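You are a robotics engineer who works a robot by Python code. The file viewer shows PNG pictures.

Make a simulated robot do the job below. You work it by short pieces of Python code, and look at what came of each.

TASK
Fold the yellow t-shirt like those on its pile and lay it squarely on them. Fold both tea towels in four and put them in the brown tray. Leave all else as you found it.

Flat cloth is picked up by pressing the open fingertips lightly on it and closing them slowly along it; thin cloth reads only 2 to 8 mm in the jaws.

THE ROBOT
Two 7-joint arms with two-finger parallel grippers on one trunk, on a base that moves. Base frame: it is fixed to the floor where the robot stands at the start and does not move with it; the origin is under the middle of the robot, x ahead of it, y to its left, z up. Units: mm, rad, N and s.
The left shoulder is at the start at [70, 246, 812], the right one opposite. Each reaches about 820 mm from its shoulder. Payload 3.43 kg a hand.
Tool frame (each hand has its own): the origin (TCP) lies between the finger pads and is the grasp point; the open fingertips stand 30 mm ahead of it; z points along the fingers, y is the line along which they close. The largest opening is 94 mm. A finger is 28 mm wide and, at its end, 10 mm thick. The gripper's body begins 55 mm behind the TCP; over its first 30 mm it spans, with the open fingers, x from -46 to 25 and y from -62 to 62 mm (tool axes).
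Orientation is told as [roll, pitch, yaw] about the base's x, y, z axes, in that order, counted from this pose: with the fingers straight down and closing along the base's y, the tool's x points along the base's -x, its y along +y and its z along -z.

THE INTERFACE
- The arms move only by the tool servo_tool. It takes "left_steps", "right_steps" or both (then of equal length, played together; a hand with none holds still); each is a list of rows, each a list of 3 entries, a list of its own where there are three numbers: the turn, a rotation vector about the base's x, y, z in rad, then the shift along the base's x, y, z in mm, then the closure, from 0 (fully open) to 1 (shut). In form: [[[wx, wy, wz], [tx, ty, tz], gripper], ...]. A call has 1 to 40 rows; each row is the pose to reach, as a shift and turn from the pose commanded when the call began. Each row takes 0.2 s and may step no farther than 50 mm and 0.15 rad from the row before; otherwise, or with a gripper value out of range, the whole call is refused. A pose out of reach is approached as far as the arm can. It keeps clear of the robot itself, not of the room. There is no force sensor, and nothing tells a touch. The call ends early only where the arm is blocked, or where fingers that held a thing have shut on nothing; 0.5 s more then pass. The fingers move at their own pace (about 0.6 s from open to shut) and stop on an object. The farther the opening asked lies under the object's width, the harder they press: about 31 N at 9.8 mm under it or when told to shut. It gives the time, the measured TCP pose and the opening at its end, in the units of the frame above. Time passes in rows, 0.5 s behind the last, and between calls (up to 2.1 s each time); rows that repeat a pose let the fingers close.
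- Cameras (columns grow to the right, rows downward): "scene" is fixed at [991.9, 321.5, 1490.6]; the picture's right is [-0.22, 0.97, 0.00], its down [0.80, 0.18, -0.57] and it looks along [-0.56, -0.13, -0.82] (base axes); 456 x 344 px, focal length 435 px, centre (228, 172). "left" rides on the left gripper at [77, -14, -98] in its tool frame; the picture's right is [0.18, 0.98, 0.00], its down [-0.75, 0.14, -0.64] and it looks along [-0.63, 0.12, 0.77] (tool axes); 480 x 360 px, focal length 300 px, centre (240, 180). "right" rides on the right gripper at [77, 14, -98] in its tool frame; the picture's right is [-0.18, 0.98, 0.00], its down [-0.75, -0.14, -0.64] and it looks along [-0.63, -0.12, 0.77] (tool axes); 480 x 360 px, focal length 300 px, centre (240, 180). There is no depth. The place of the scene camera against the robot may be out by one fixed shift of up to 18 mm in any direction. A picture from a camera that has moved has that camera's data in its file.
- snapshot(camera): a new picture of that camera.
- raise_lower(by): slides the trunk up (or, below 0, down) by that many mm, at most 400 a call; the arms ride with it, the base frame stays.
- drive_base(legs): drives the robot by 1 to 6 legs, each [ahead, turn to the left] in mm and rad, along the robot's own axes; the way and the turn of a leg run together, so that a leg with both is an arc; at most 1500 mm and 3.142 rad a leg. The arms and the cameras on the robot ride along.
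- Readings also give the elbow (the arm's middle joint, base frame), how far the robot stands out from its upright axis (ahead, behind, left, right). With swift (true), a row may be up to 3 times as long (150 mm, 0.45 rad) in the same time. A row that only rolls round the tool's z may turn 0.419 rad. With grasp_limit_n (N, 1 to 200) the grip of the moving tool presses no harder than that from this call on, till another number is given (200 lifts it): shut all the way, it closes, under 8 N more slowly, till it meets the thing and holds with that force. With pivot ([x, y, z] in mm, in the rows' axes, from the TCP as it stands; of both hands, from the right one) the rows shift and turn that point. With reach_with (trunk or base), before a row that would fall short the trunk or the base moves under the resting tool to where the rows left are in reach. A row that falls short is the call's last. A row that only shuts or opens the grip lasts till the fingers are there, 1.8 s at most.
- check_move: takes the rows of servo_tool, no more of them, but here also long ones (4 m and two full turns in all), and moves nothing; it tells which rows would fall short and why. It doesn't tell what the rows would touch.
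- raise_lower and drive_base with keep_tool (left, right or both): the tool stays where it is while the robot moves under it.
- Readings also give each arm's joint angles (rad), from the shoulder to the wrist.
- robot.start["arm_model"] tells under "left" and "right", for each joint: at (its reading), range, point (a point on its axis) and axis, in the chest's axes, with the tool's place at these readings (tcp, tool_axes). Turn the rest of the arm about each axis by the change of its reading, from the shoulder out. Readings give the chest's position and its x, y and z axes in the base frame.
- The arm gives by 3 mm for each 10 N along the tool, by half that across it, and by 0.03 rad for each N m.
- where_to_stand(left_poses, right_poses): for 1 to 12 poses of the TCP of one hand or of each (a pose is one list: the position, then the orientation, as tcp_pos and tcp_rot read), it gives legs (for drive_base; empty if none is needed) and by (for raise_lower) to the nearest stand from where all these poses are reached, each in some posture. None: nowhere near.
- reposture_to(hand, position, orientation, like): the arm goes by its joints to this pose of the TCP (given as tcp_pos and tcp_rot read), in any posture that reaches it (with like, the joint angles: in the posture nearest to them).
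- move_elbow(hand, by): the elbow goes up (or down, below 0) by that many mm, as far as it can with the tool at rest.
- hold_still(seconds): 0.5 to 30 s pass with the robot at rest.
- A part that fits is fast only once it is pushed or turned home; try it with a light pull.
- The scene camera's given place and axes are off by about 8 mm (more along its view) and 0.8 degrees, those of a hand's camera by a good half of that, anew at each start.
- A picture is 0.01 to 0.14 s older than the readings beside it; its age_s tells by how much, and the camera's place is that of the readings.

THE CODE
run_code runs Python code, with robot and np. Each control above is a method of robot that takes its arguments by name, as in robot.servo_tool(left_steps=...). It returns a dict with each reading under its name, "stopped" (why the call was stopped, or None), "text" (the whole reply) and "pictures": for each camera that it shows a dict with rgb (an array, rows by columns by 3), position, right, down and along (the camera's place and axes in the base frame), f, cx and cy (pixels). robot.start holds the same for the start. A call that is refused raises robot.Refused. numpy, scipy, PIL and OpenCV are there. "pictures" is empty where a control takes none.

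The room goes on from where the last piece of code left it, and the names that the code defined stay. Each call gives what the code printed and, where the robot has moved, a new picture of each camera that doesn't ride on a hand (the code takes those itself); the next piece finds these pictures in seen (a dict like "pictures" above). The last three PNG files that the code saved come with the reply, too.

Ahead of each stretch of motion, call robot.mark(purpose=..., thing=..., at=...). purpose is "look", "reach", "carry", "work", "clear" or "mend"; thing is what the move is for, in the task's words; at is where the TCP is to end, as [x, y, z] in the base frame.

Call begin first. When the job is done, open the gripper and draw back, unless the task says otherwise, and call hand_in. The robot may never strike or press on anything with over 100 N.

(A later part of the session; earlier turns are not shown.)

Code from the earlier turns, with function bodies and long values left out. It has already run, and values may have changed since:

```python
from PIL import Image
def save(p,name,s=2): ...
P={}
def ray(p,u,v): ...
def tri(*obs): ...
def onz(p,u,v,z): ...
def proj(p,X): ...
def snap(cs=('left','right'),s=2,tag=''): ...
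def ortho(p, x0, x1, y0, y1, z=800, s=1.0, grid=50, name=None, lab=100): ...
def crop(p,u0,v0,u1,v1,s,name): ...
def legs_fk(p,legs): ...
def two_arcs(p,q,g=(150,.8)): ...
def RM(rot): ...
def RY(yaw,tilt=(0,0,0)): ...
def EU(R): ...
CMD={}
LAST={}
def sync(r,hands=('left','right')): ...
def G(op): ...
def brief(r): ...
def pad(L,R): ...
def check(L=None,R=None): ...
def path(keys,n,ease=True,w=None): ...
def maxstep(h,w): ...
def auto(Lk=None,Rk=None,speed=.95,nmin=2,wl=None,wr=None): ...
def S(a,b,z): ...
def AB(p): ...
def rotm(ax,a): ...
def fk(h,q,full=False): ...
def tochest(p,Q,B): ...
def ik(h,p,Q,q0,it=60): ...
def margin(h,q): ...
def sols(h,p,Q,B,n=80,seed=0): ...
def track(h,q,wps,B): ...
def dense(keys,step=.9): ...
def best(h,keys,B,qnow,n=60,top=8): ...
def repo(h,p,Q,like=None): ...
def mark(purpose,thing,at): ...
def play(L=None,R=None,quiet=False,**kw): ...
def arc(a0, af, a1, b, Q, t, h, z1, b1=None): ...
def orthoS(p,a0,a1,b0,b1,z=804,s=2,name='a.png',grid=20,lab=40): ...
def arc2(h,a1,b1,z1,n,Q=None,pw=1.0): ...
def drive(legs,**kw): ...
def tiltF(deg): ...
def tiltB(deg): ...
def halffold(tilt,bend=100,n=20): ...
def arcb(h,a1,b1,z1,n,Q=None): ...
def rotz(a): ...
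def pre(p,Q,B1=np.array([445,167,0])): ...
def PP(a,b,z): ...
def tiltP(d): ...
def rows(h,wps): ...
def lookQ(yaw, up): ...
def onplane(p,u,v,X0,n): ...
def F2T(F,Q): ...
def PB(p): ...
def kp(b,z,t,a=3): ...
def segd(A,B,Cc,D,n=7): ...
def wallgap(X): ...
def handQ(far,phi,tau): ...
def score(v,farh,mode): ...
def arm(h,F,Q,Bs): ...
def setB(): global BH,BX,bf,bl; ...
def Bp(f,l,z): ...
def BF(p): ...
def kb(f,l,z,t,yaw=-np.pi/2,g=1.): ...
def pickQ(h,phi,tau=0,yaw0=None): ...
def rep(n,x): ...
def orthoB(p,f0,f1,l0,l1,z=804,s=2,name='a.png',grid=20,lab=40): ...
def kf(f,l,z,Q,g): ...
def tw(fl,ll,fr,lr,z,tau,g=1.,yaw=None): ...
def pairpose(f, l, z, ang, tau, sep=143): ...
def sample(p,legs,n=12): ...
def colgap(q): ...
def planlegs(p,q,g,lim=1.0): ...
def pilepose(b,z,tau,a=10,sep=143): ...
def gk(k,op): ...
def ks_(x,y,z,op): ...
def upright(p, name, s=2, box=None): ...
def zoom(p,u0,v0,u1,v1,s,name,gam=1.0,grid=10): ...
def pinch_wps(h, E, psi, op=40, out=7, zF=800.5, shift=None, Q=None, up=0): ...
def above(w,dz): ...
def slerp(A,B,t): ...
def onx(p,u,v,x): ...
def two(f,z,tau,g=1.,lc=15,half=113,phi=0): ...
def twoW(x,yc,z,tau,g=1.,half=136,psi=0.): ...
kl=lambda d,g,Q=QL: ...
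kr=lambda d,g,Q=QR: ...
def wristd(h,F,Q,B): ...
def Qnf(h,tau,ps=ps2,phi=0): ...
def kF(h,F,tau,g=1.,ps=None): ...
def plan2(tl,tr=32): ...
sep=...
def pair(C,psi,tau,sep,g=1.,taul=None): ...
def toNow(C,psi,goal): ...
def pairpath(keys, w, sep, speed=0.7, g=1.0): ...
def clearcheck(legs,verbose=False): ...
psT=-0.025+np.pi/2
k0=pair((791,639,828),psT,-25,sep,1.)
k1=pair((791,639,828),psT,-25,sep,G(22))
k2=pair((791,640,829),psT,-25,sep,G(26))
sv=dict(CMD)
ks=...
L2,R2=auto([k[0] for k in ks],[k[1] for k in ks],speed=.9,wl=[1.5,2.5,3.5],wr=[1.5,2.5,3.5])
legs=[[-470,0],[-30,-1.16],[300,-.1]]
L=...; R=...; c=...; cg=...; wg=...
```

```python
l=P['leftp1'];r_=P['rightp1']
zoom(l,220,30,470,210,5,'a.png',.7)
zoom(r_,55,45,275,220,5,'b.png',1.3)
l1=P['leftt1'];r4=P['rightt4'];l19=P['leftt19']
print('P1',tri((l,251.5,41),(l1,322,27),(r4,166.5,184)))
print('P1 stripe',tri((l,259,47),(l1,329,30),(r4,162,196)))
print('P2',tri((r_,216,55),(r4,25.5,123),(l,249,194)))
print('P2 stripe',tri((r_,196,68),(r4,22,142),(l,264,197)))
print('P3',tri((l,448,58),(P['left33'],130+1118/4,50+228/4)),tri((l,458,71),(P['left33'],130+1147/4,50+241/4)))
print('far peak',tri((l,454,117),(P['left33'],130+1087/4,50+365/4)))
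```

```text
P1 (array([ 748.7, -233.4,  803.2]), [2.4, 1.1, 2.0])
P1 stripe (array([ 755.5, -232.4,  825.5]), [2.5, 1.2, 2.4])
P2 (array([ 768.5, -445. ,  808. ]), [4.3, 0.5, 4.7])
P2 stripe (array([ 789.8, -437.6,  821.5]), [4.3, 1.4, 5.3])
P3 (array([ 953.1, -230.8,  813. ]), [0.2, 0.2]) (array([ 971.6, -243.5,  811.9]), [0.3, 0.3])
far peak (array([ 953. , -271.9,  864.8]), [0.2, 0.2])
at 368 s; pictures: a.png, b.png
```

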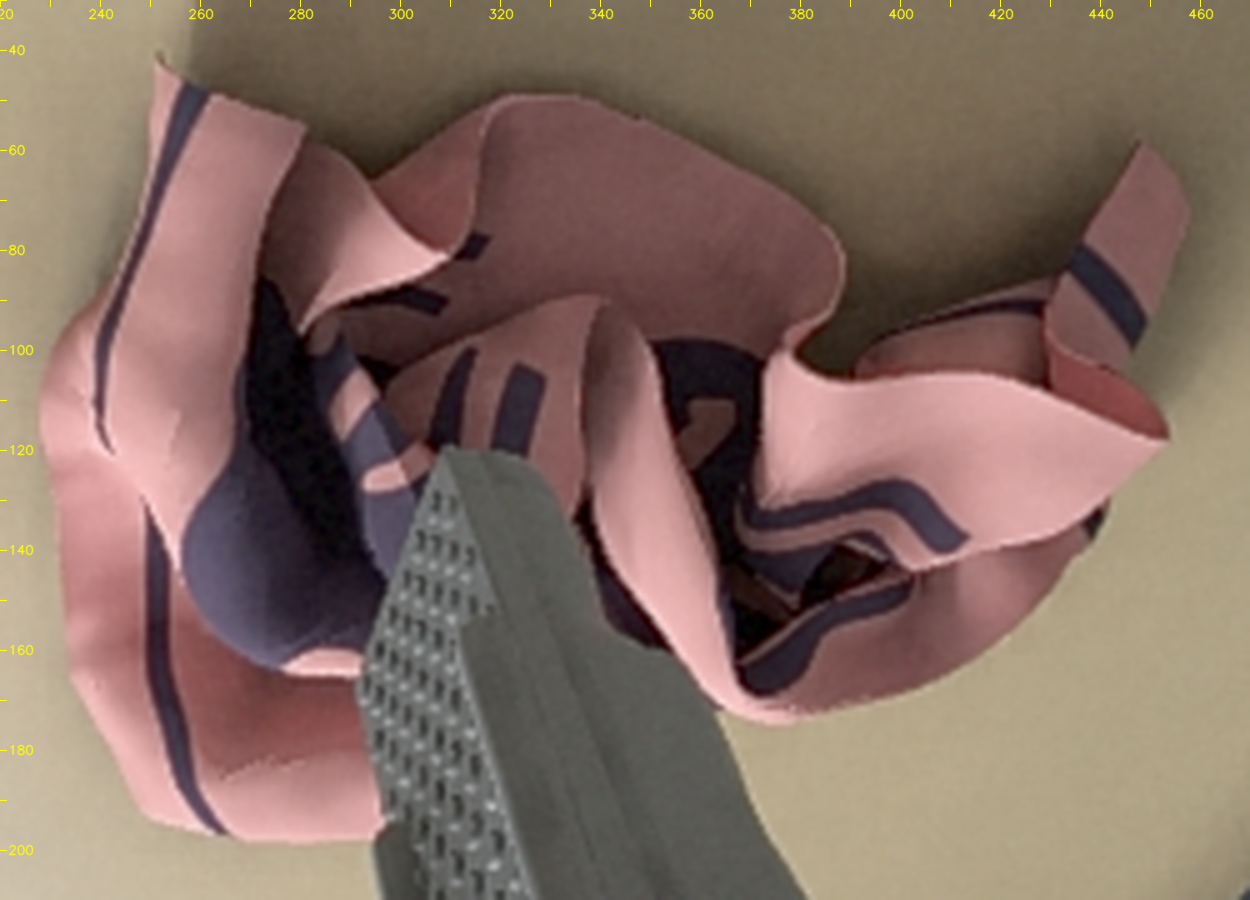

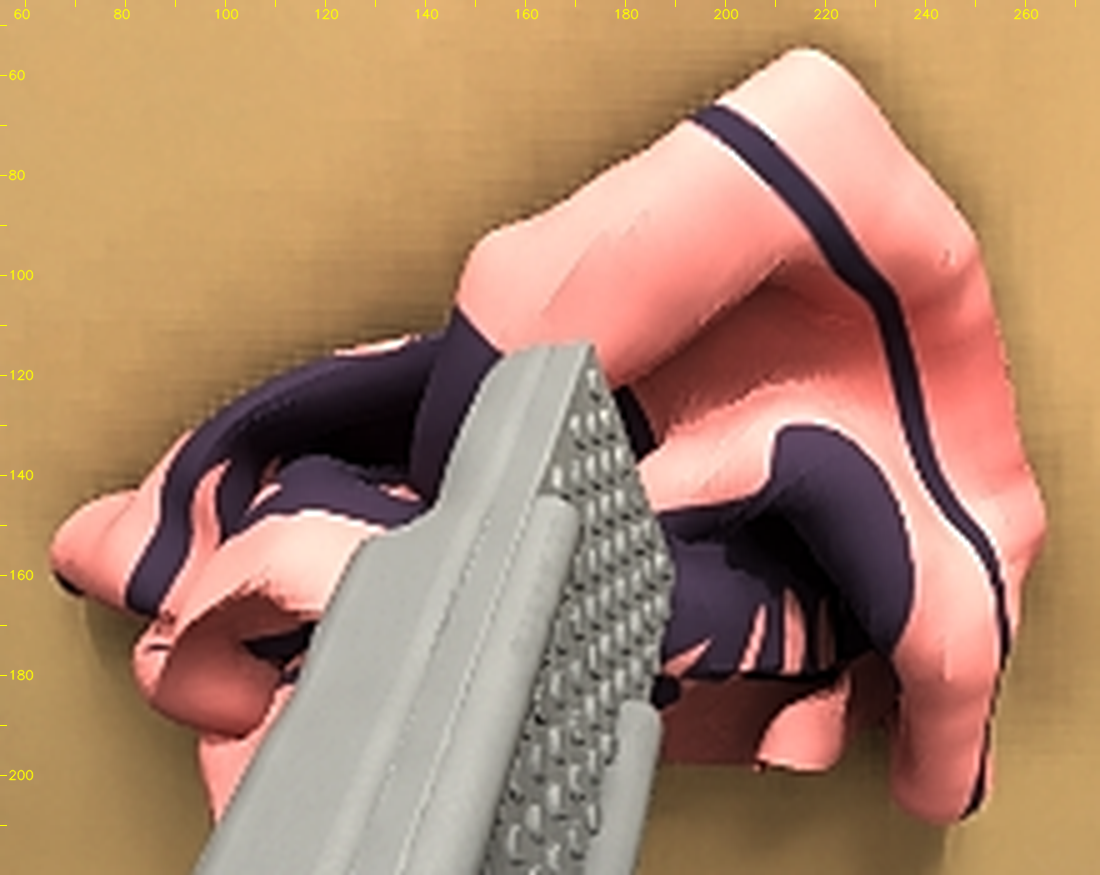

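```python
for uv in [(166.5,184),(160,179),(152,176),(141,166),(130,151),(110,143),(90,133),(70,124.5),(45,123.5),(25.5,123)]: print(uv,onz(r4,*uv,804).round(),onz(r4,*uv,812).round())
for uv in [(216,55),(226,59),(238,78),(250,94),(256,115),(263,148)]: print(uv,onz(r_,*uv,804).round(),onz(r_,*uv,812).round())
QL=pickQ('left',0,0,-.1);QR=pickQ('right',0,0,.45)
L,R=auto([(np.array([757,-250,925.]),QL,G(40))],[(np.array([768,-425,925.]),QR,G(40))],speed=.9);c=check(L,R)
if 'short' not in c['text']:
    r=play(L,R);snap(['left','right'],tag='p2')
    a=ortho(P['leftp2'],700,860,-360,-200,804,4,grid=10,lab=20);b=ortho(P['rightp2'],700,860,-480,-320,804,4,grid=10,lab=20)
    Image.fromarray(np.hstack([a,b])).save('a.png')
```

```text
(166.5, 184) [ 750. -235.  804.] [ 743. -237.  812.]
(160, 179) [ 747. -248.  804.] [ 740. -250.  812.]
(152, 176) [ 749. -262.  804.] [ 742. -263.  812.]
(141, 166) [ 742. -285.  804.] [ 735. -286.  812.]
(130, 151) [ 726. -310.  804.] [ 720. -311.  812.]
(110, 143) [ 731. -340.  804.] [ 725. -340.  812.]
(90, 133) [ 733. -369.  804.] [ 726. -368.  812.]
(70, 124.5) [ 737. -396.  804.] [ 730. -395.  812.]
(45, 123.5) [ 757. -424.  804.] [ 750. -423.  812.]
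(25.5, 123) [ 773. -446.  804.] [ 766. -444.  812.]
(216, 55) [ 773. -444.  804.] [ 772. -446.  812.]
(226, 59) [ 763. -439.  804.] [ 763. -441.  812.]
(238, 78) [ 752. -417.  804.] [ 752. -420.  812.]
(250, 94) [ 740. -397.  804.] [ 740. -400.  812.]
(256, 115) [ 735. -369.  804.] [ 735. -373.  812.]
(263, 148) [ 729. -320.  804.] [ 729. -325.  812.]
every row is in reach
left [756.6, -250.3, 926.1] [-0.004, 0.002, -1.67] op 40.3 q [1.218, 0.447, 1.925, 1.511, -1.147, -2.162, 0.572] el [702.0, 78.0, 1070.0]
right [767.1, -424.7, 925.8] [-0.002, -0.002, 2.018] op 39.7 q [1.457, 0.141, 1.669, 0.859, -1.101, -1.892, -1.206] el [433.0, -464.0, 1124.0]
t 370.1 base [246.1, -67.4, -0.507] chest z 1154.5 stopped None
at 370 s; pictures: scene, left.png, right.png, a.png
```

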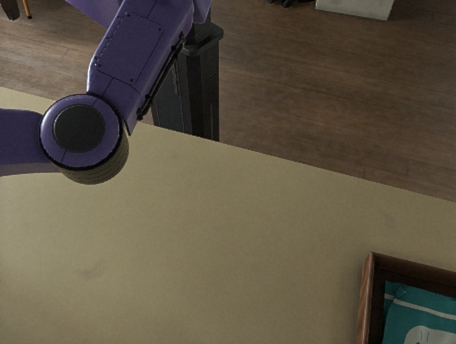

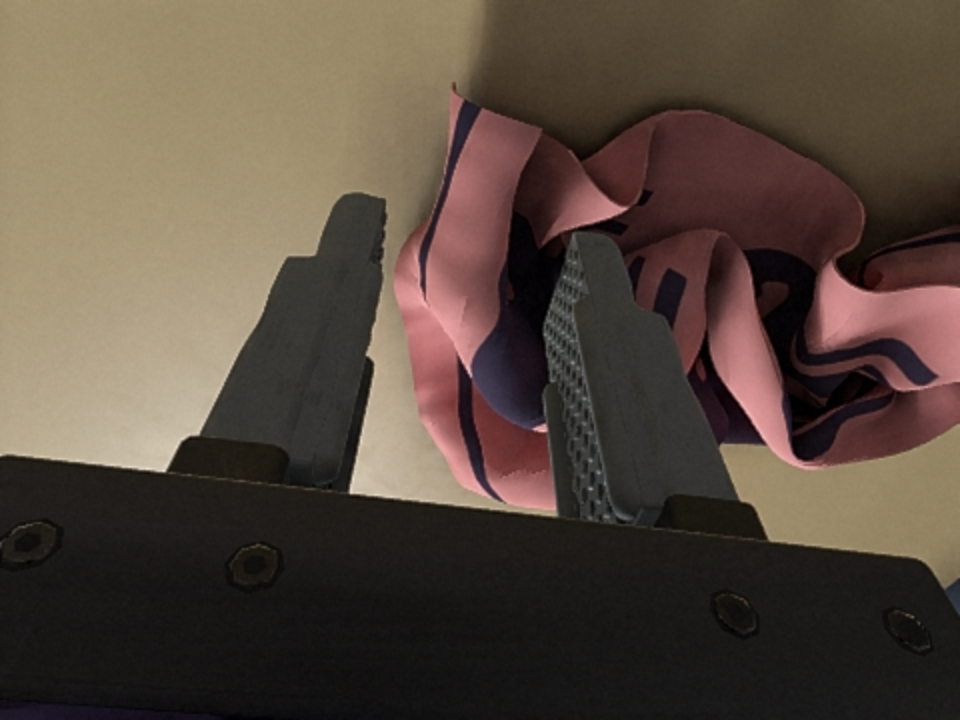

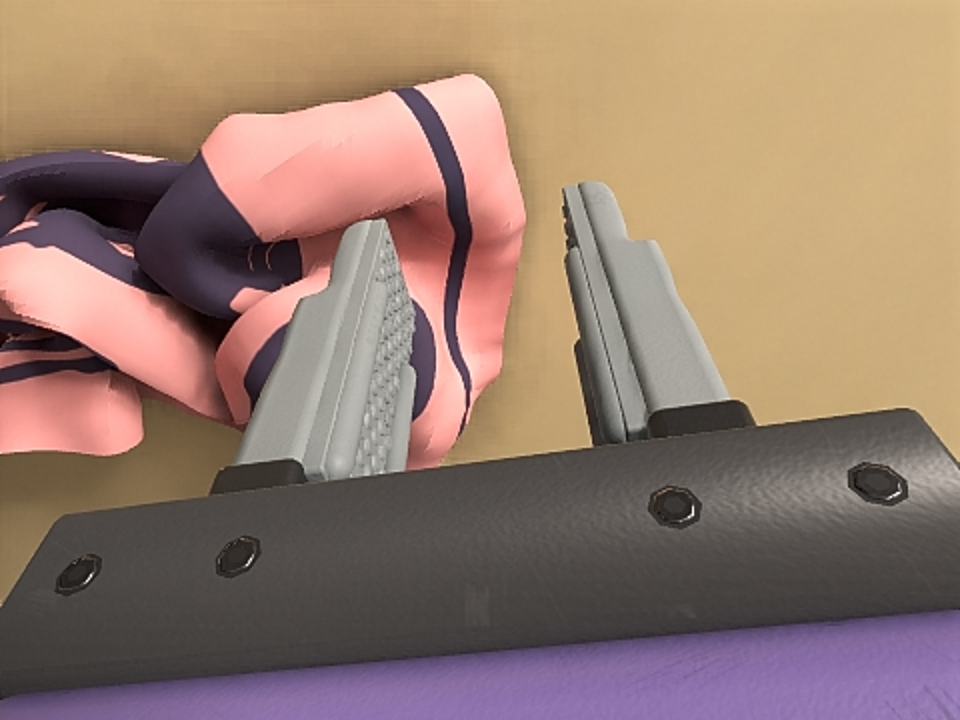

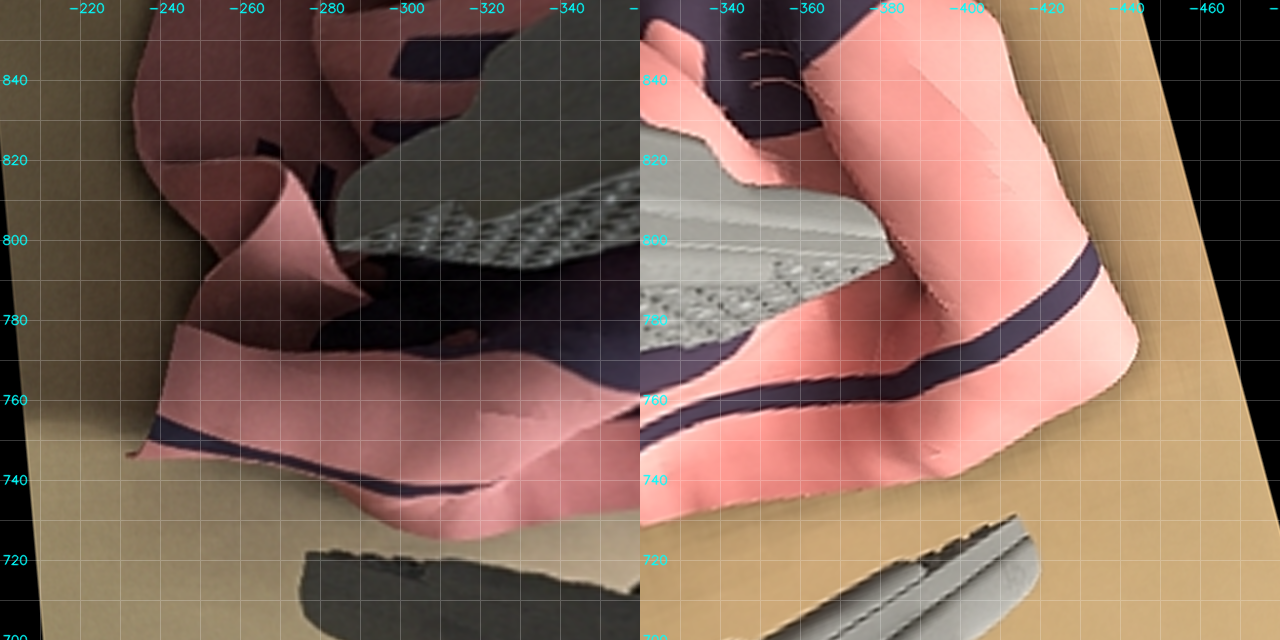

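```python
WL=pinch_wps('left',(746,-250),-.1,38,out=8);WR=pinch_wps('right',(754,-421),.5,36,out=7)
def off(w,d): return (w[0]+np.array(d,float),w[1],w[2])
L,R=auto([off(WL[0],(-26,3,55)),off(WL[0],(-24,2,28)),WL[0]],[off(WR[0],(0,0,55)),off(WR[0],(0,0,28)),WR[0]],speed=.5,wl=[2,1,1.5],wr=[2,1,1.5]);L+=WL;R+=WR
c=check(L,R)
if 'short' not in c['text']:
    mark('reach','pink tea towel',WR[-1][0]);r=play(L,R)
    snap(['left','right'],tag='p3')
```

```text
every row is in reach
left [768.0, -251.9, 832.9] [0.005, 0.0, -1.672] op 0.0 q [1.068, 0.405, 1.902, 1.381, -1.417, -1.937, 0.36] el [685.0, 73.0, 1029.1]
right [771.9, -409.8, 833.0] [0.0, 0.0, 2.072] op 2.1 q [1.316, 0.024, 1.632, 0.674, -1.26, -1.688, -1.408] el [443.0, -431.0, 1083.0]
t 373.3 base [246.1, -67.4, -0.507] chest z 1154.1 stopped None
at 373 s; pictures: scene, left.png, right.png
```

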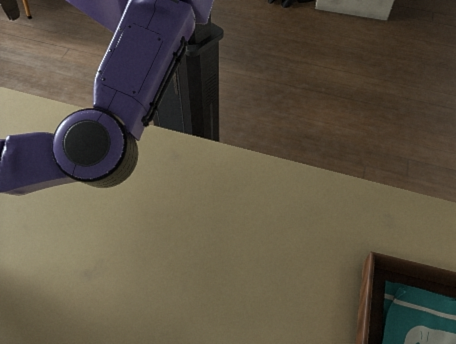

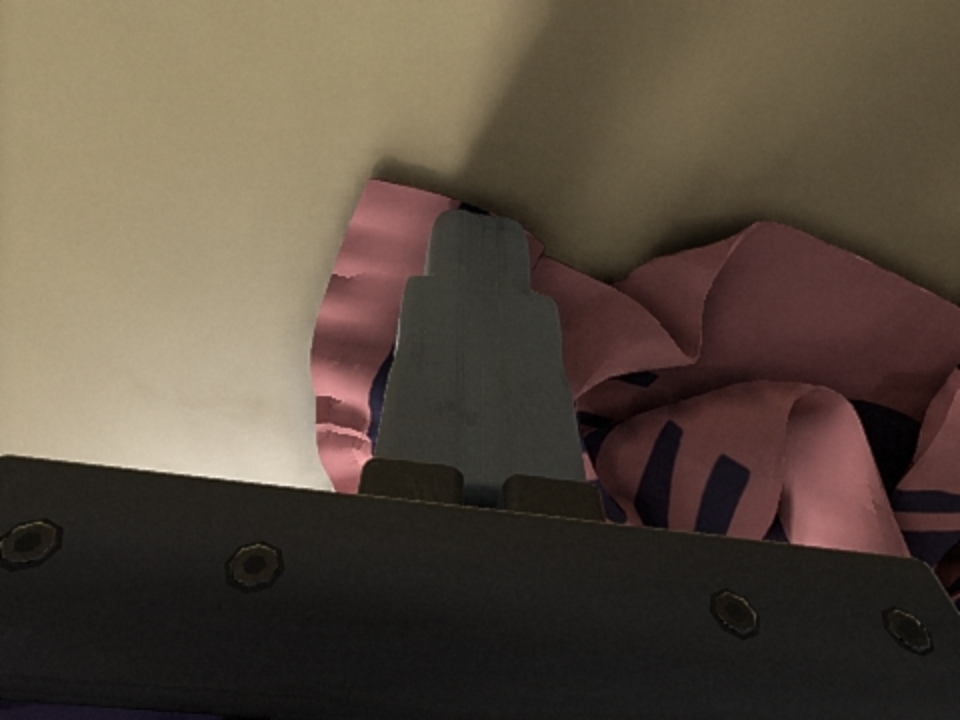

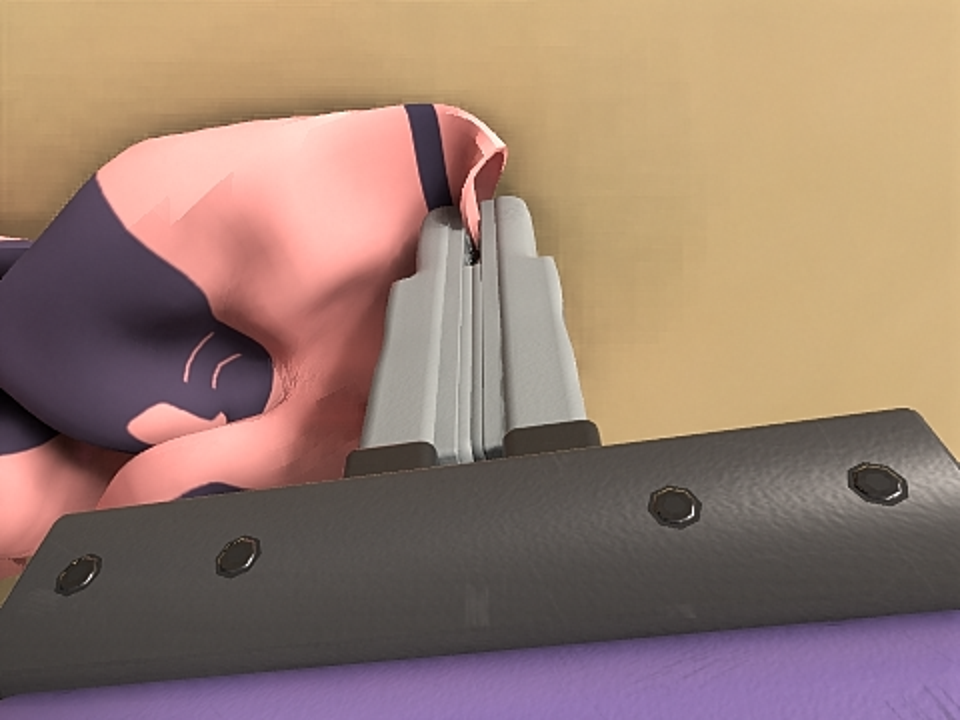

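```python
l=P['leftp3']
E=[onz(l,*uv,804) for uv in [(185,90),(174,113),(163,138),(156,170)]];print(np.round(E))
e=(E[1]+E[2])/2;print(e)
ey=E[0][1]-18;ex=np.interp(-ey,[-x[1] for x in E],[x[0] for x in E]);print(ex,ey)
WL=pinch_wps('left',(ex,ey),-.15,38,out=8)
p,Q,_=CMD['left']
L,_=auto([(p+[-2,0,14],Q,G(10)),off(WL[0],(0,0,20)),WL[0]],None,speed=.3,nmin=5);L+=WL
c=check(L,None)
if 'short' not in c['text']:
    mark('mend','pink tea towel',WL[-1][0]);r=play(L,None)
    snap(['left'],tag='p4')
```

```text
[[ 742. -229.  804.]
 [ 737. -241.  804.]
 [ 731. -255.  804.]
 [ 725. -276.  804.]]
[ 733.91955156 -248.14215266  804.        ]
734.217607328621 -247.46077702069135
every row is in reach
left [756.3, -250.6, 832.4] [0.005, -0.002, -1.719] op 0.0 q [1.049, 0.415, 1.908, 1.429, -1.424, -1.95, 0.349] el [684.0, 78.0, 1025.0]
right [771.9, -409.8, 833.0] [-0.003, 0.002, 2.07] op 2.1 q [1.316, 0.028, 1.632, 0.682, -1.264, -1.682, -1.407] el [442.0, -432.0, 1083.0]
t 376.4 base [246.1, -67.4, -0.507] chest z 1154.6 stopped None
at 376 s; pictures: scene, left.png
```

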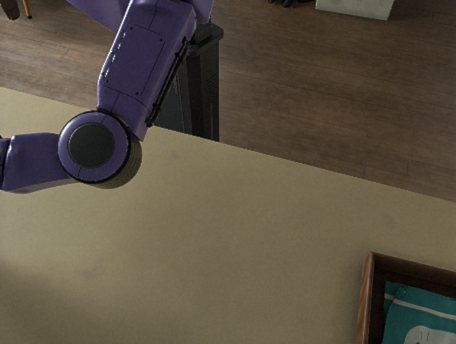

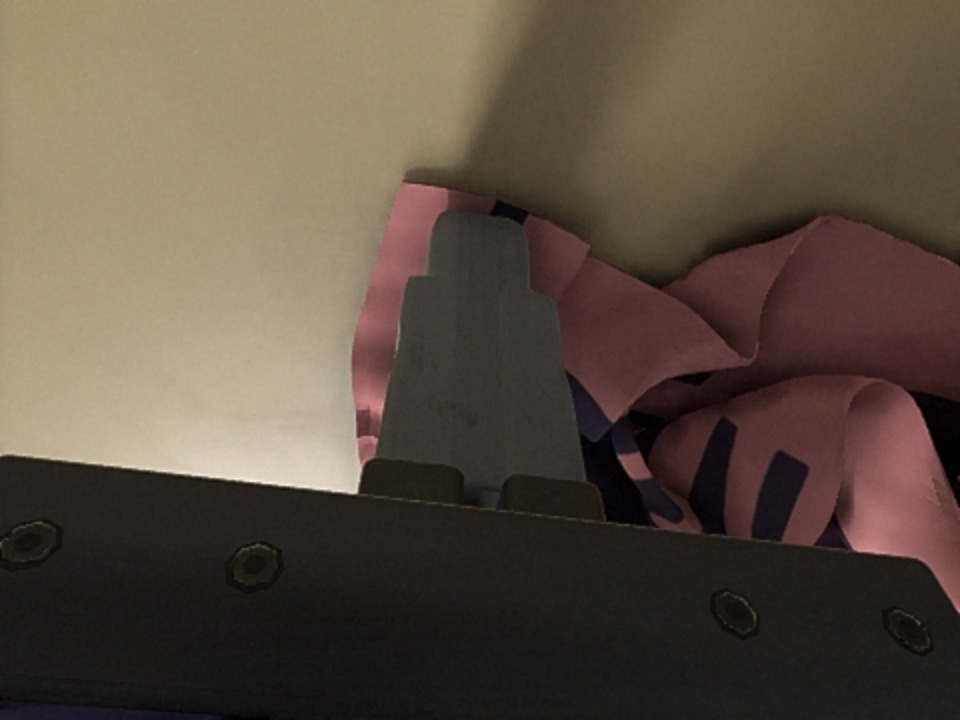

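```python
l=P['leftp4']
E=[onz(l,*uv,804) for uv in [(202,91),(192,115),(184,140),(176,175)]];print(np.round(E))
print('pleat',onz(l,295,123,808).round(),onz(l,283,147,808).round(),'long edge',onz(l,255,101,806).round())
ey=E[0][1]-17;ex=np.interp(-ey,[-x[1] for x in E],[x[0] for x in E]);print(ex,ey)
WL=pinch_wps('left',(ex,ey),-.25,26,out=7,zF=798.5,shift=7)
p,Q,_=CMD['left']
L,_=auto([(p+[-2,0,12],Q,G(10)),off(WL[0],(0,0,17)),WL[0]],None,speed=.3,nmin=5);L+=WL
c=check(L,None)
if 'short' not in c['text']:
    mark('mend','pink tea towel',WL[-1][0]);r=play(L,None)
    snap(['left'],tag='p5')
```

```text
[[ 739. -227.  804.]
 [ 734. -239.  804.]
 [ 729. -253.  804.]
 [ 723. -275.  804.]]
pleat [ 782. -239.  808.] [ 778. -252.  808.] long edge [ 763. -230.  806.]
732.5059964909059 -243.93720952198717
every row is in reach
left [743.4, -247.0, 831.4] [0.005, -0.002, -1.82] op 0.0 q [1.038, 0.435, 1.894, 1.485, -1.421, -1.953, 0.286] el [684.0, 84.0, 1024.0]
right [771.8, -409.7, 833.0] [-0.003, 0.002, 2.07] op 2.1 q [1.314, 0.028, 1.63, 0.681, -1.264, -1.681, -1.407] el [442.0, -432.0, 1083.0]
t 379.4 base [246.1, -67.4, -0.507] chest z 1154.9 stopped None
at 379 s; pictures: scene, left.png
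```

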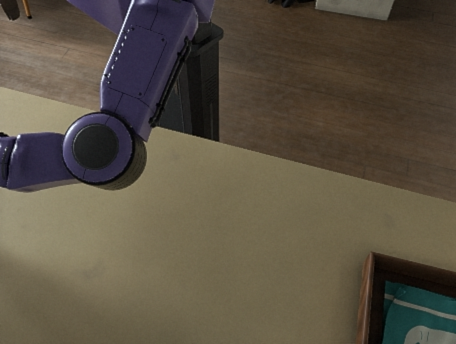

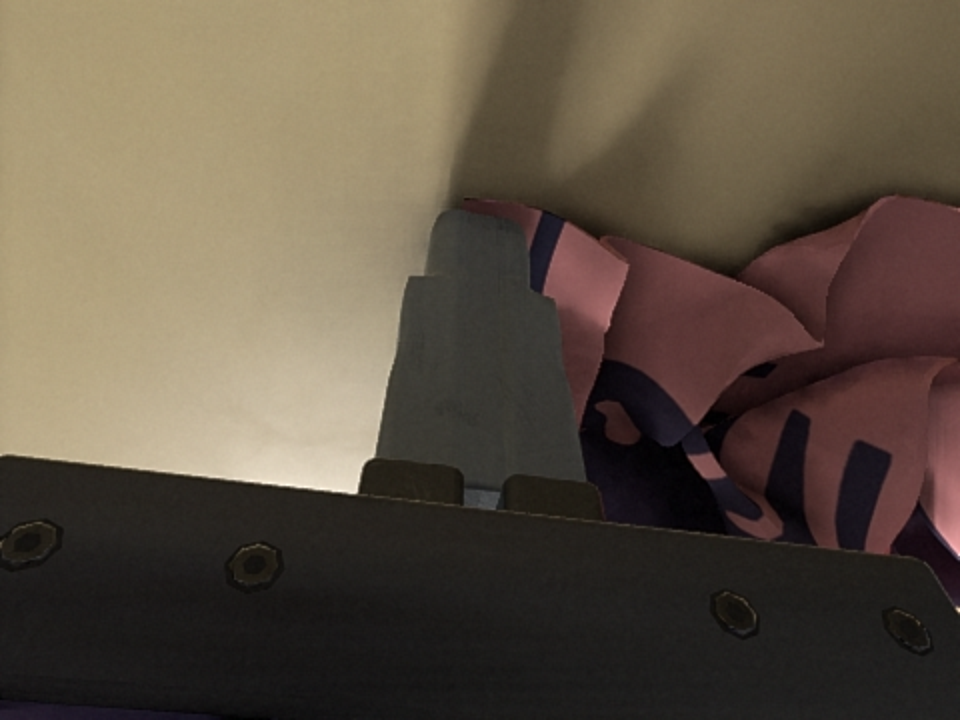

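```python
Qp=pickQ('left',0,4,-.25)
WL=pinch_wps('left',(739,-246),-.25,42,out=5,zF=799.5,shift=10,Q=Qp)
p,Q,_=CMD['left']
L,_=auto([(p+[0,0,12],Q,G(10)),off(WL[0],(0,0,26))],None,speed=.3,nmin=4)
mark('mend','pink tea towel',WL[-1][0]);r=play(L,None)
snap(['left'],tag='p6')
ortho(P['leftp6'],700,820,-320,-200,804,6,grid=10,lab=20,name='a.png');
```

```text
left [751.5, -248.8, 857.1] [0.07, -0.002, -1.822] op 42.0 q [1.075, 0.452, 1.904, 1.538, -1.428, -1.988, 0.33] el [689.0, 86.0, 1033.0]
right [772.0, -409.8, 833.0] [-0.002, 0.002, 2.07] op 2.1 q [1.316, 0.03, 1.632, 0.684, -1.262, -1.684, -1.405] el [442.0, -432.0, 1083.0]
t 381.1 base [246.1, -67.4, -0.507] chest z 1154.2 stopped None
at 381 s; pictures: scene, left.png, a.png
```

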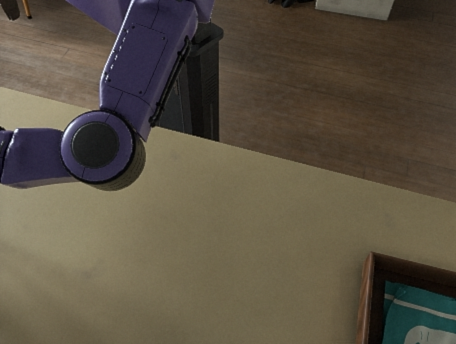

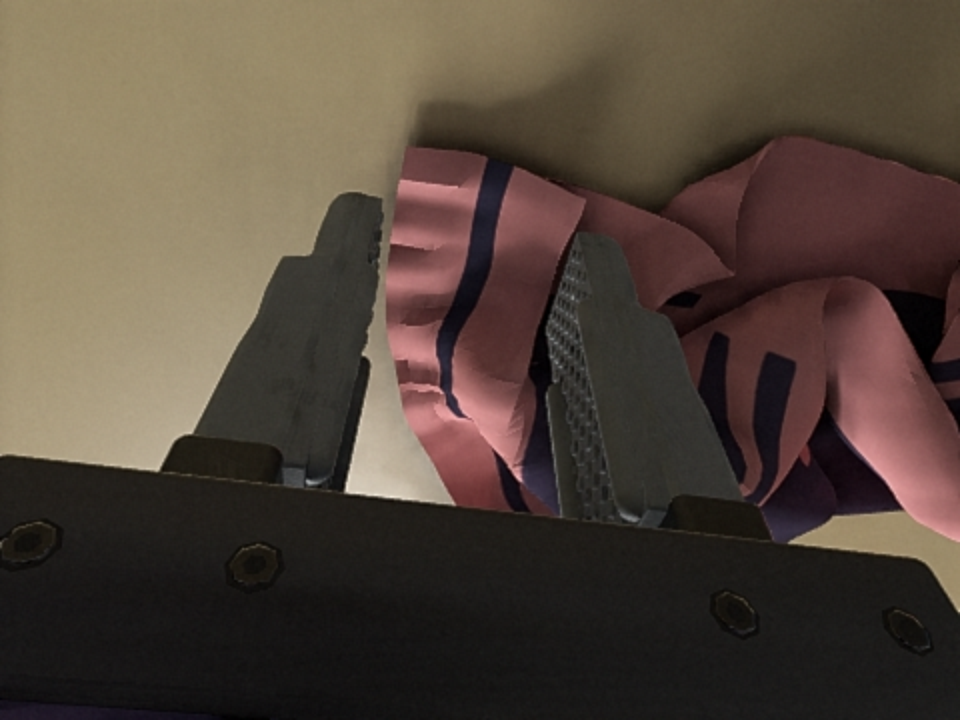

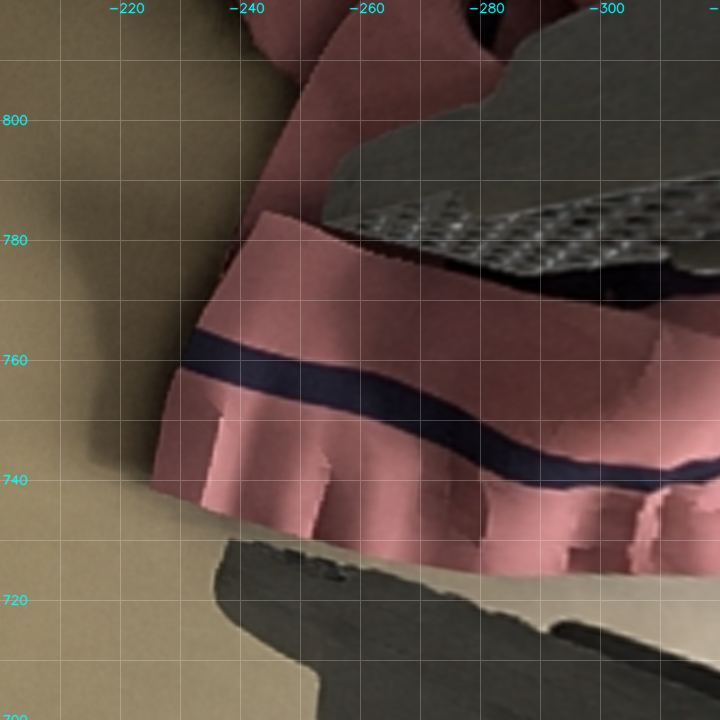

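```python
Qp=pickQ('left',0,4,-.3)
WL=pinch_wps('left',(732.5,-244),-.3,38,out=6,zF=799.3,shift=7,Q=Qp)
L,_=auto([WL[0]],None,speed=.3,nmin=3);L+=WL
r=play(L,None)
snap(['left'],tag='p7')
```

```text
left [747.6, -248.6, 831.5] [0.077, 0.0, -1.874] op 2.5 q [1.026, 0.445, 1.897, 1.522, -1.506, -1.929, 0.244] el [683.0, 87.0, 1021.0]
right [771.8, -409.7, 833.0] [-0.003, 0.002, 2.07] op 2.1 q [1.316, 0.03, 1.632, 0.682, -1.264, -1.682, -1.407] el [442.0, -432.0, 1083.0]
t 383.4 base [246.1, -67.4, -0.507] chest z 1154.3 stopped None
at 383 s; pictures: scene, left.png
```

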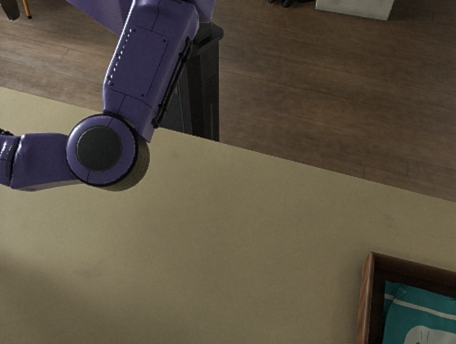

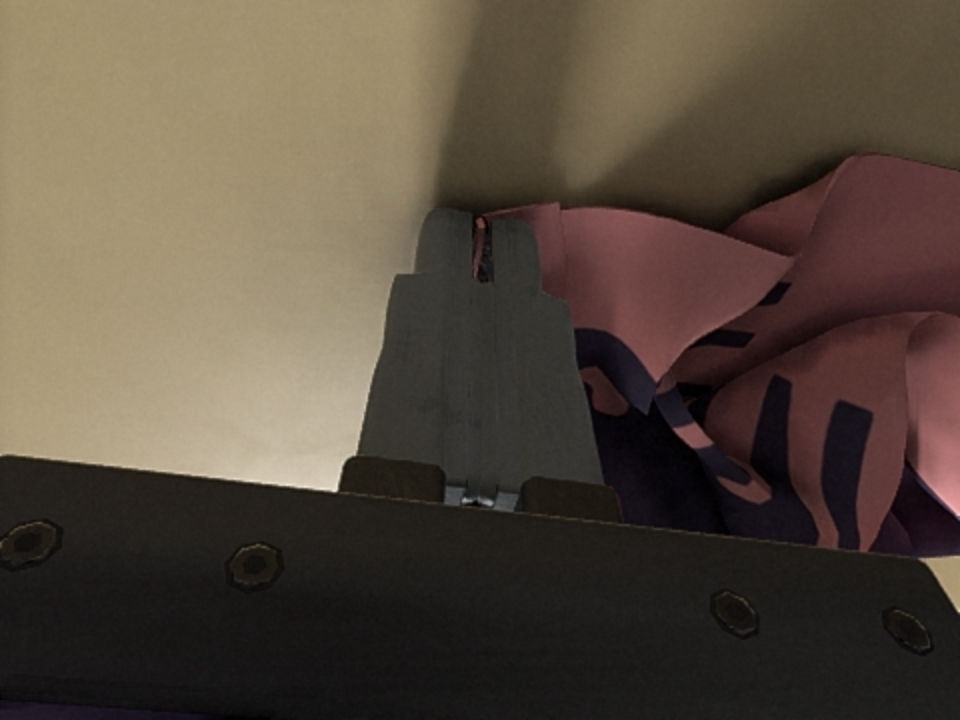

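```python
mark('work','pink tea towel',[620,-380,1340])
r=robot.raise_lower(by=100);sync(r);setB();brief(r)
if min(r['left_opening'],r['right_opening'])>1:
    hf=94
    a=two(520,1120,5,lc=10,half=hf-3);b=two(478,1320,15,lc=15,half=hf)
    L,R=auto([a[0],b[0]],[a[1],b[1]],speed=.8,wl=[5,4],wr=[5,4]);print(len(L),[round(np.linalg.norm(a[0]-b[0])) for a,b in zip(L,R)]);c=check(L,R)
    if 'short' not in c['text']:
        r=play(L,R)
        snap(['left','right'],tag='p8')
```

```text
left [749.5, -249.2, 928.9] [0.075, 0.0, -1.873] op 2.5 q [1.018, 0.442, 1.908, 1.517, -1.513, -1.932, 0.239] el [682.0, 87.0, 1118.0]
right [772.5, -409.7, 930.9] [-0.002, -0.002, 2.07] op 2.1 q [1.309, 0.028, 1.649, 0.682, -1.276, -1.691, -1.403] el [442.0, -431.0, 1181.0]
t 385.3 base [246.1, -67.4, -0.507] chest z 1253.8 stopped None
19 [161, 160, 160, 160, 162, 165, 168, 172, 177, 181, 184, 187, 189, 190, 190, 190, 189, 189, 188]
every row is in reach
left [705.6, -199.3, 1349.9] [0.253, -0.014, -2.084] op 2.5 q [2.03, 0.571, 1.836, 1.642, -0.389, -2.471, 0.527] el [690.0, 121.0, 1375.0]
right [616.9, -358.7, 1349.9] [-0.26, -0.01, 1.065] op 2.1 q [2.229, 0.508, 1.59, 1.599, -0.433, -2.196, 0.335] el [315.0, -517.0, 1418.0]
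t 390.0 base [246.1, -67.4, -0.507] chest z 1253.4 stopped None
at 391 s; pictures: scene, left.png, right.png
```

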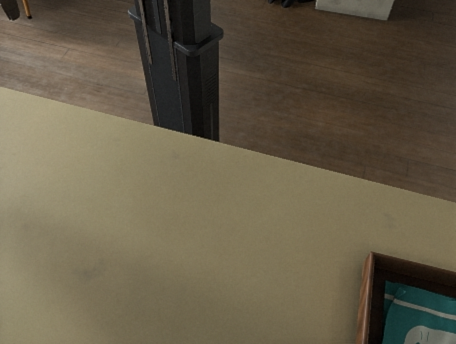

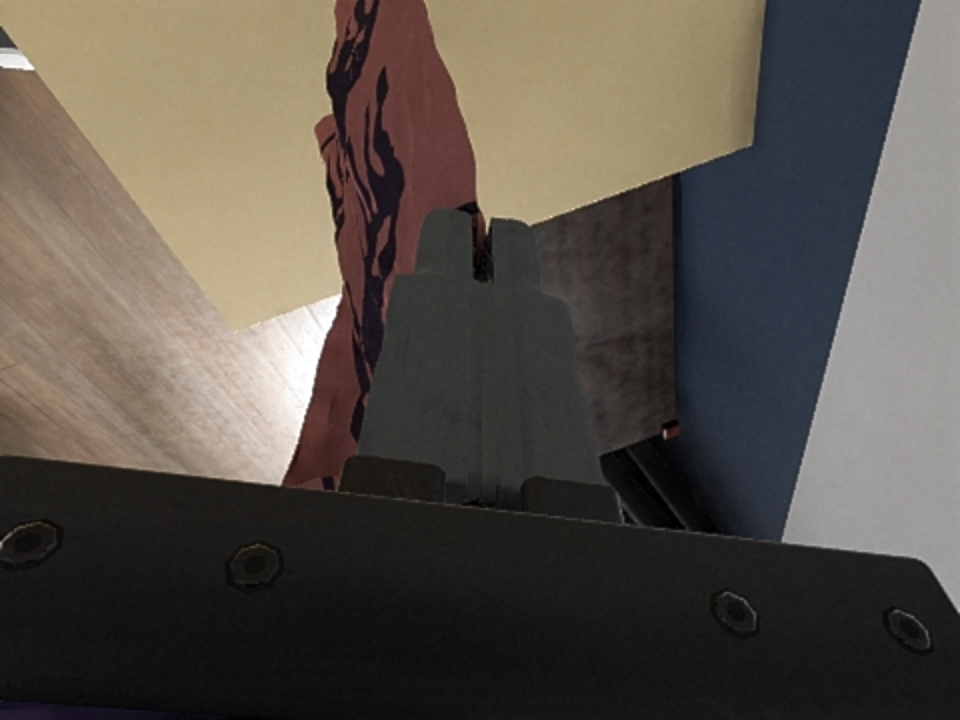

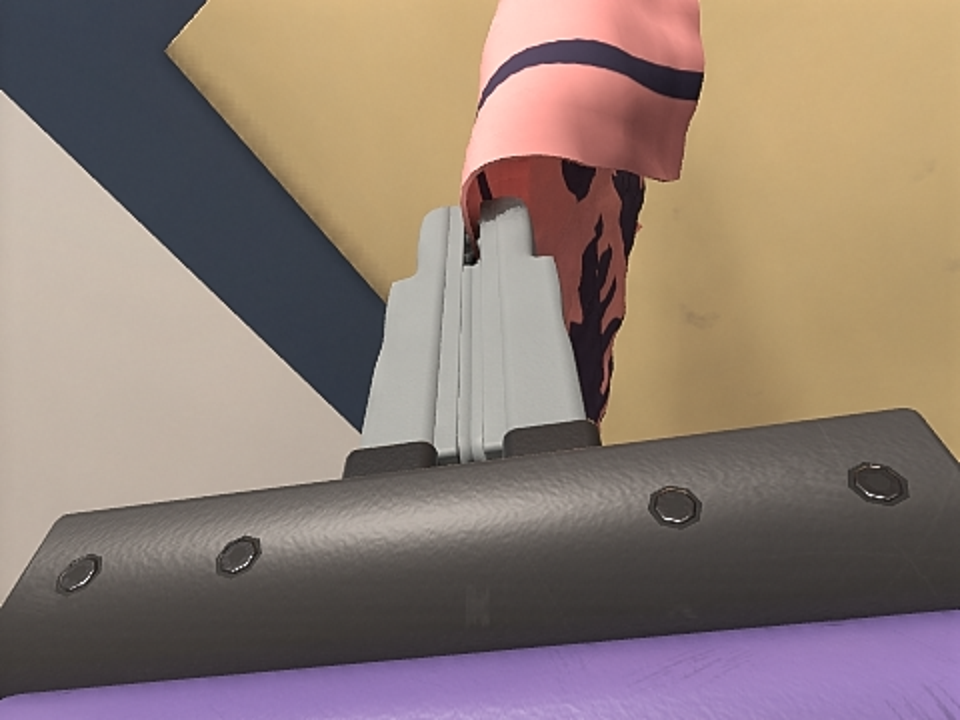

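```python
legs=[[0,0.53]];cg,wg=clearcheck(legs)
if cg>50 and wg>120:
    mark('carry','pink tea towel',[716,-130,1350]);r=drive(legs);setB()
    snap(['left','right','scene'],tag='p9')
    s=P['scenep9'];zoom(s,0,0,200,230,4,'scene.png',.6)
```

```text
end [ 2.461e+02 -6.740e+01  2.000e-02] col 220 {'left_tcp_pos': 410, 'left_elbow': 471, 'right_tcp_pos': 417, 'right_elbow': 577, 'lsh': 733} ymin -516
left [711.5, 49.6, 1350.2] [0.253, -0.01, -1.555] op 2.5 q [2.035, 0.569, 1.829, 1.641, -0.387, -2.47, 0.527] el [536.0, 319.0, 1377.0]
right [715.1, -133.3, 1349.6] [-0.26, -0.01, 1.59] op 2.1 q [2.231, 0.508, 1.588, 1.599, -0.433, -2.194, 0.333] el [532.0, -421.0, 1418.0]
t 394.1 base [246.3, -63.9, 0.021] chest z 1253.4 stopped None
at 396 s; pictures: scene, left.png, right.png, scene.png
```

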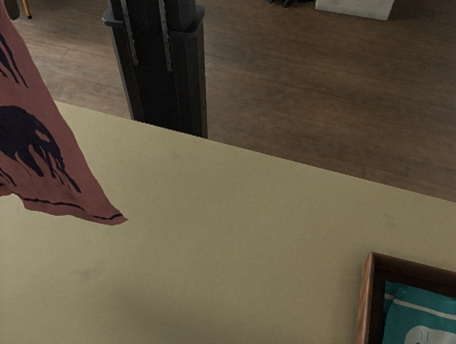

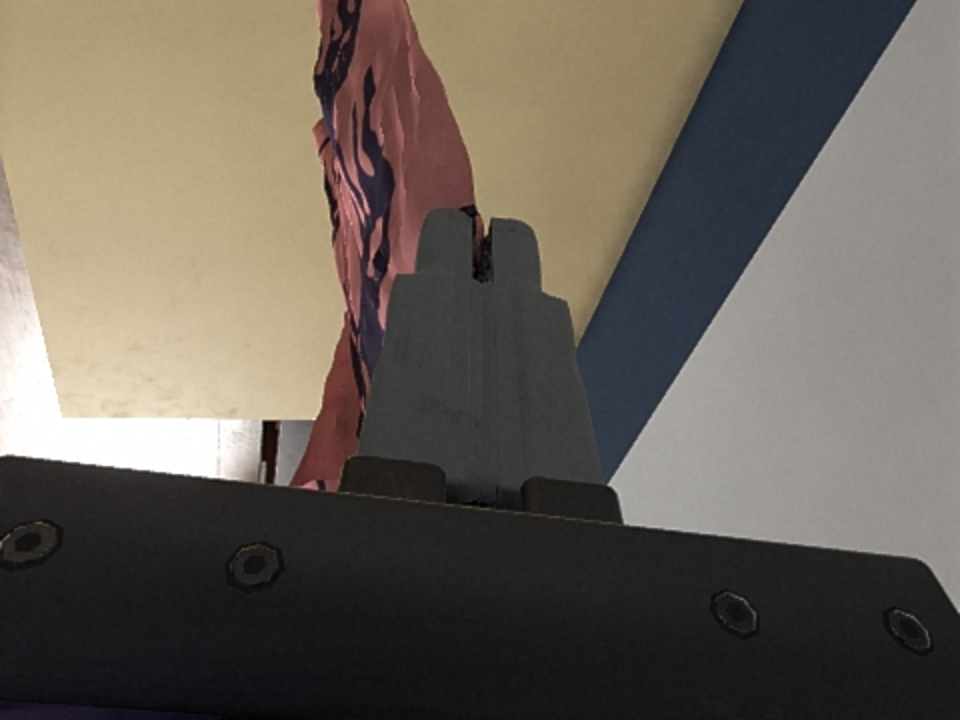

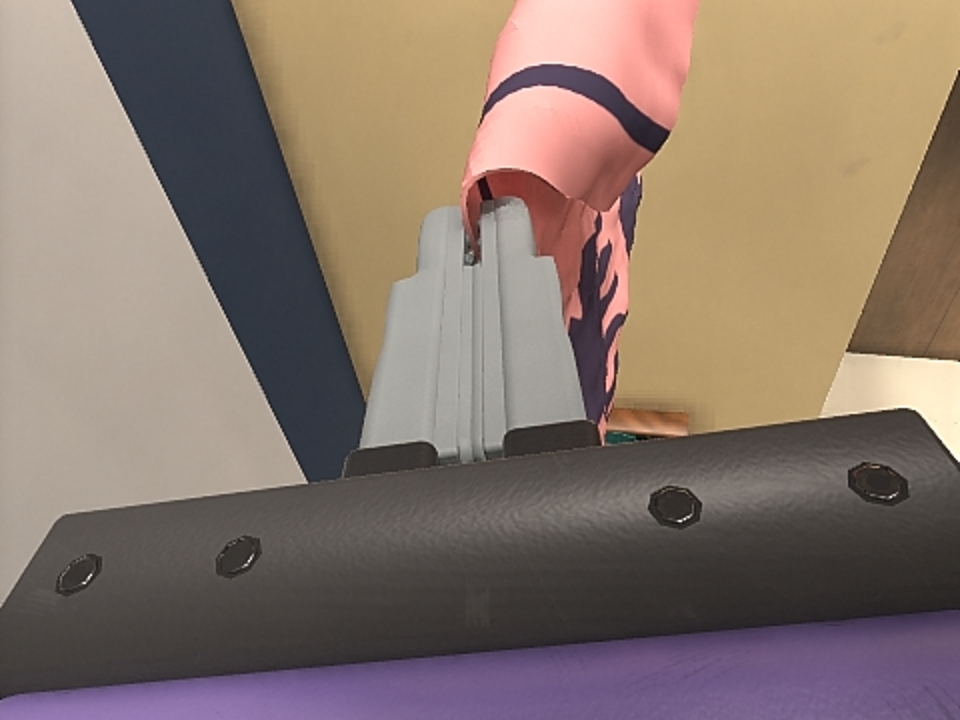

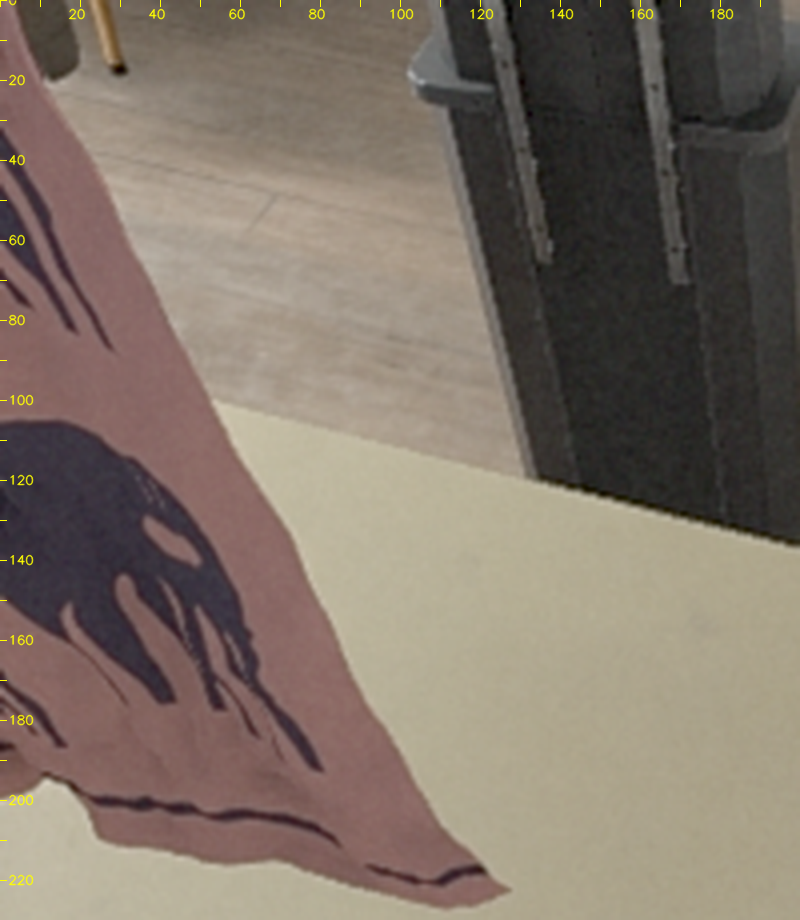

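```python
s=P['scenep9']
for x in (680,700,720,740): print(x,[onx(s,*uv,x) for uv in [(127,222),(112,227),(25,210),(55,103),(3,0)]])
print(tri((P['leftp9'],158,63),(s,0,199)))
l=P['leftp9']
for z in (820,860,900): print(z,onz(l,158,63,z).round(),onz(l,160,0,z).round())
```

```text
680 [array([680.,  71., 828.]), array([680.,  36., 794.]), array([ 680., -138.,  788.]), array([ 680.,   37., 1111.]), array([ 680.,   32., 1248.])]
700 [array([700.,  87., 870.]), array([700.,  54., 839.]), array([ 700., -108.,  833.]), array([ 700.,   55., 1135.]), array([ 700.,   50., 1263.])]
720 [array([720., 103., 913.]), array([720.,  73., 884.]), array([720., -79., 878.]), array([ 720.,   73., 1160.]), array([ 720.,   69., 1279.])]
740 [array([740., 119., 955.]), array([740.,  91., 928.]), array([740., -49., 923.]), array([ 740.,   91., 1184.]), array([ 740.,   87., 1294.])]
(array([713.4, -97.1, 898.5]), [16.5, 16.5])
820 [ 709. -112.  820.] [709.  -0. 820.]
860 [707. -97. 860.] [707.   8. 860.]
900 [704. -81. 900.] [705.  16. 900.]
at 396 s; pictures: none, as the robot has not moved
```

```python
def pB(f,l,z): return Bp(f,l,z)
sep=183;lc=22
C0=(CMD['left'][0]+30*CMD['left'][1][:,2]+CMD['right'][0]+30*CMD['right'][1][:,2])/2;print(BF(C0),C0)
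keys=[(C0,BH,15),(pB(340,lc,1298),BH,0),(pB(250,lc,1272),BH,-12),(pB(268,lc,1243),BH,-12),(pB(345,lc,1205),BH,-8),(pB(440,lc,1145),BH,-3),(pB(520,lc,1085),BH,0)]
L,R=pairpath(keys,[3,2.7,1.3,2.3,2.8,2.6],sep,speed=.85);print(len(L));c=check(L,R)
if 'short' not in c['text']:
    mark('work','pink tea towel',pB(690,lc-91,852));r=play(L,R)
    snap(['left','right','scene'],tag='p10')
```

```text
[476.5  14.8] [ 720.90918288  -41.71691906 1320.88311347]
17
every row is in reach
left [761.9, 57.0, 1115.7] [-0.007, -0.007, -1.557] op 2.3 q [1.538, 0.588, 1.752, 1.63, -0.833, -2.15, 0.211] el [565.0, 324.0, 1252.0]
right [764.6, -123.1, 1115.4] [0.005, -0.005, 1.587] op 2.1 q [1.785, 0.466, 1.443, 1.56, -0.775, -1.871, 0.108] el [587.0, -408.0, 1309.0]
t 402.5 base [246.3, -63.9, 0.021] chest z 1254.7 stopped None
at 404 s; pictures: scene, left.png, right.png, scene.png
```

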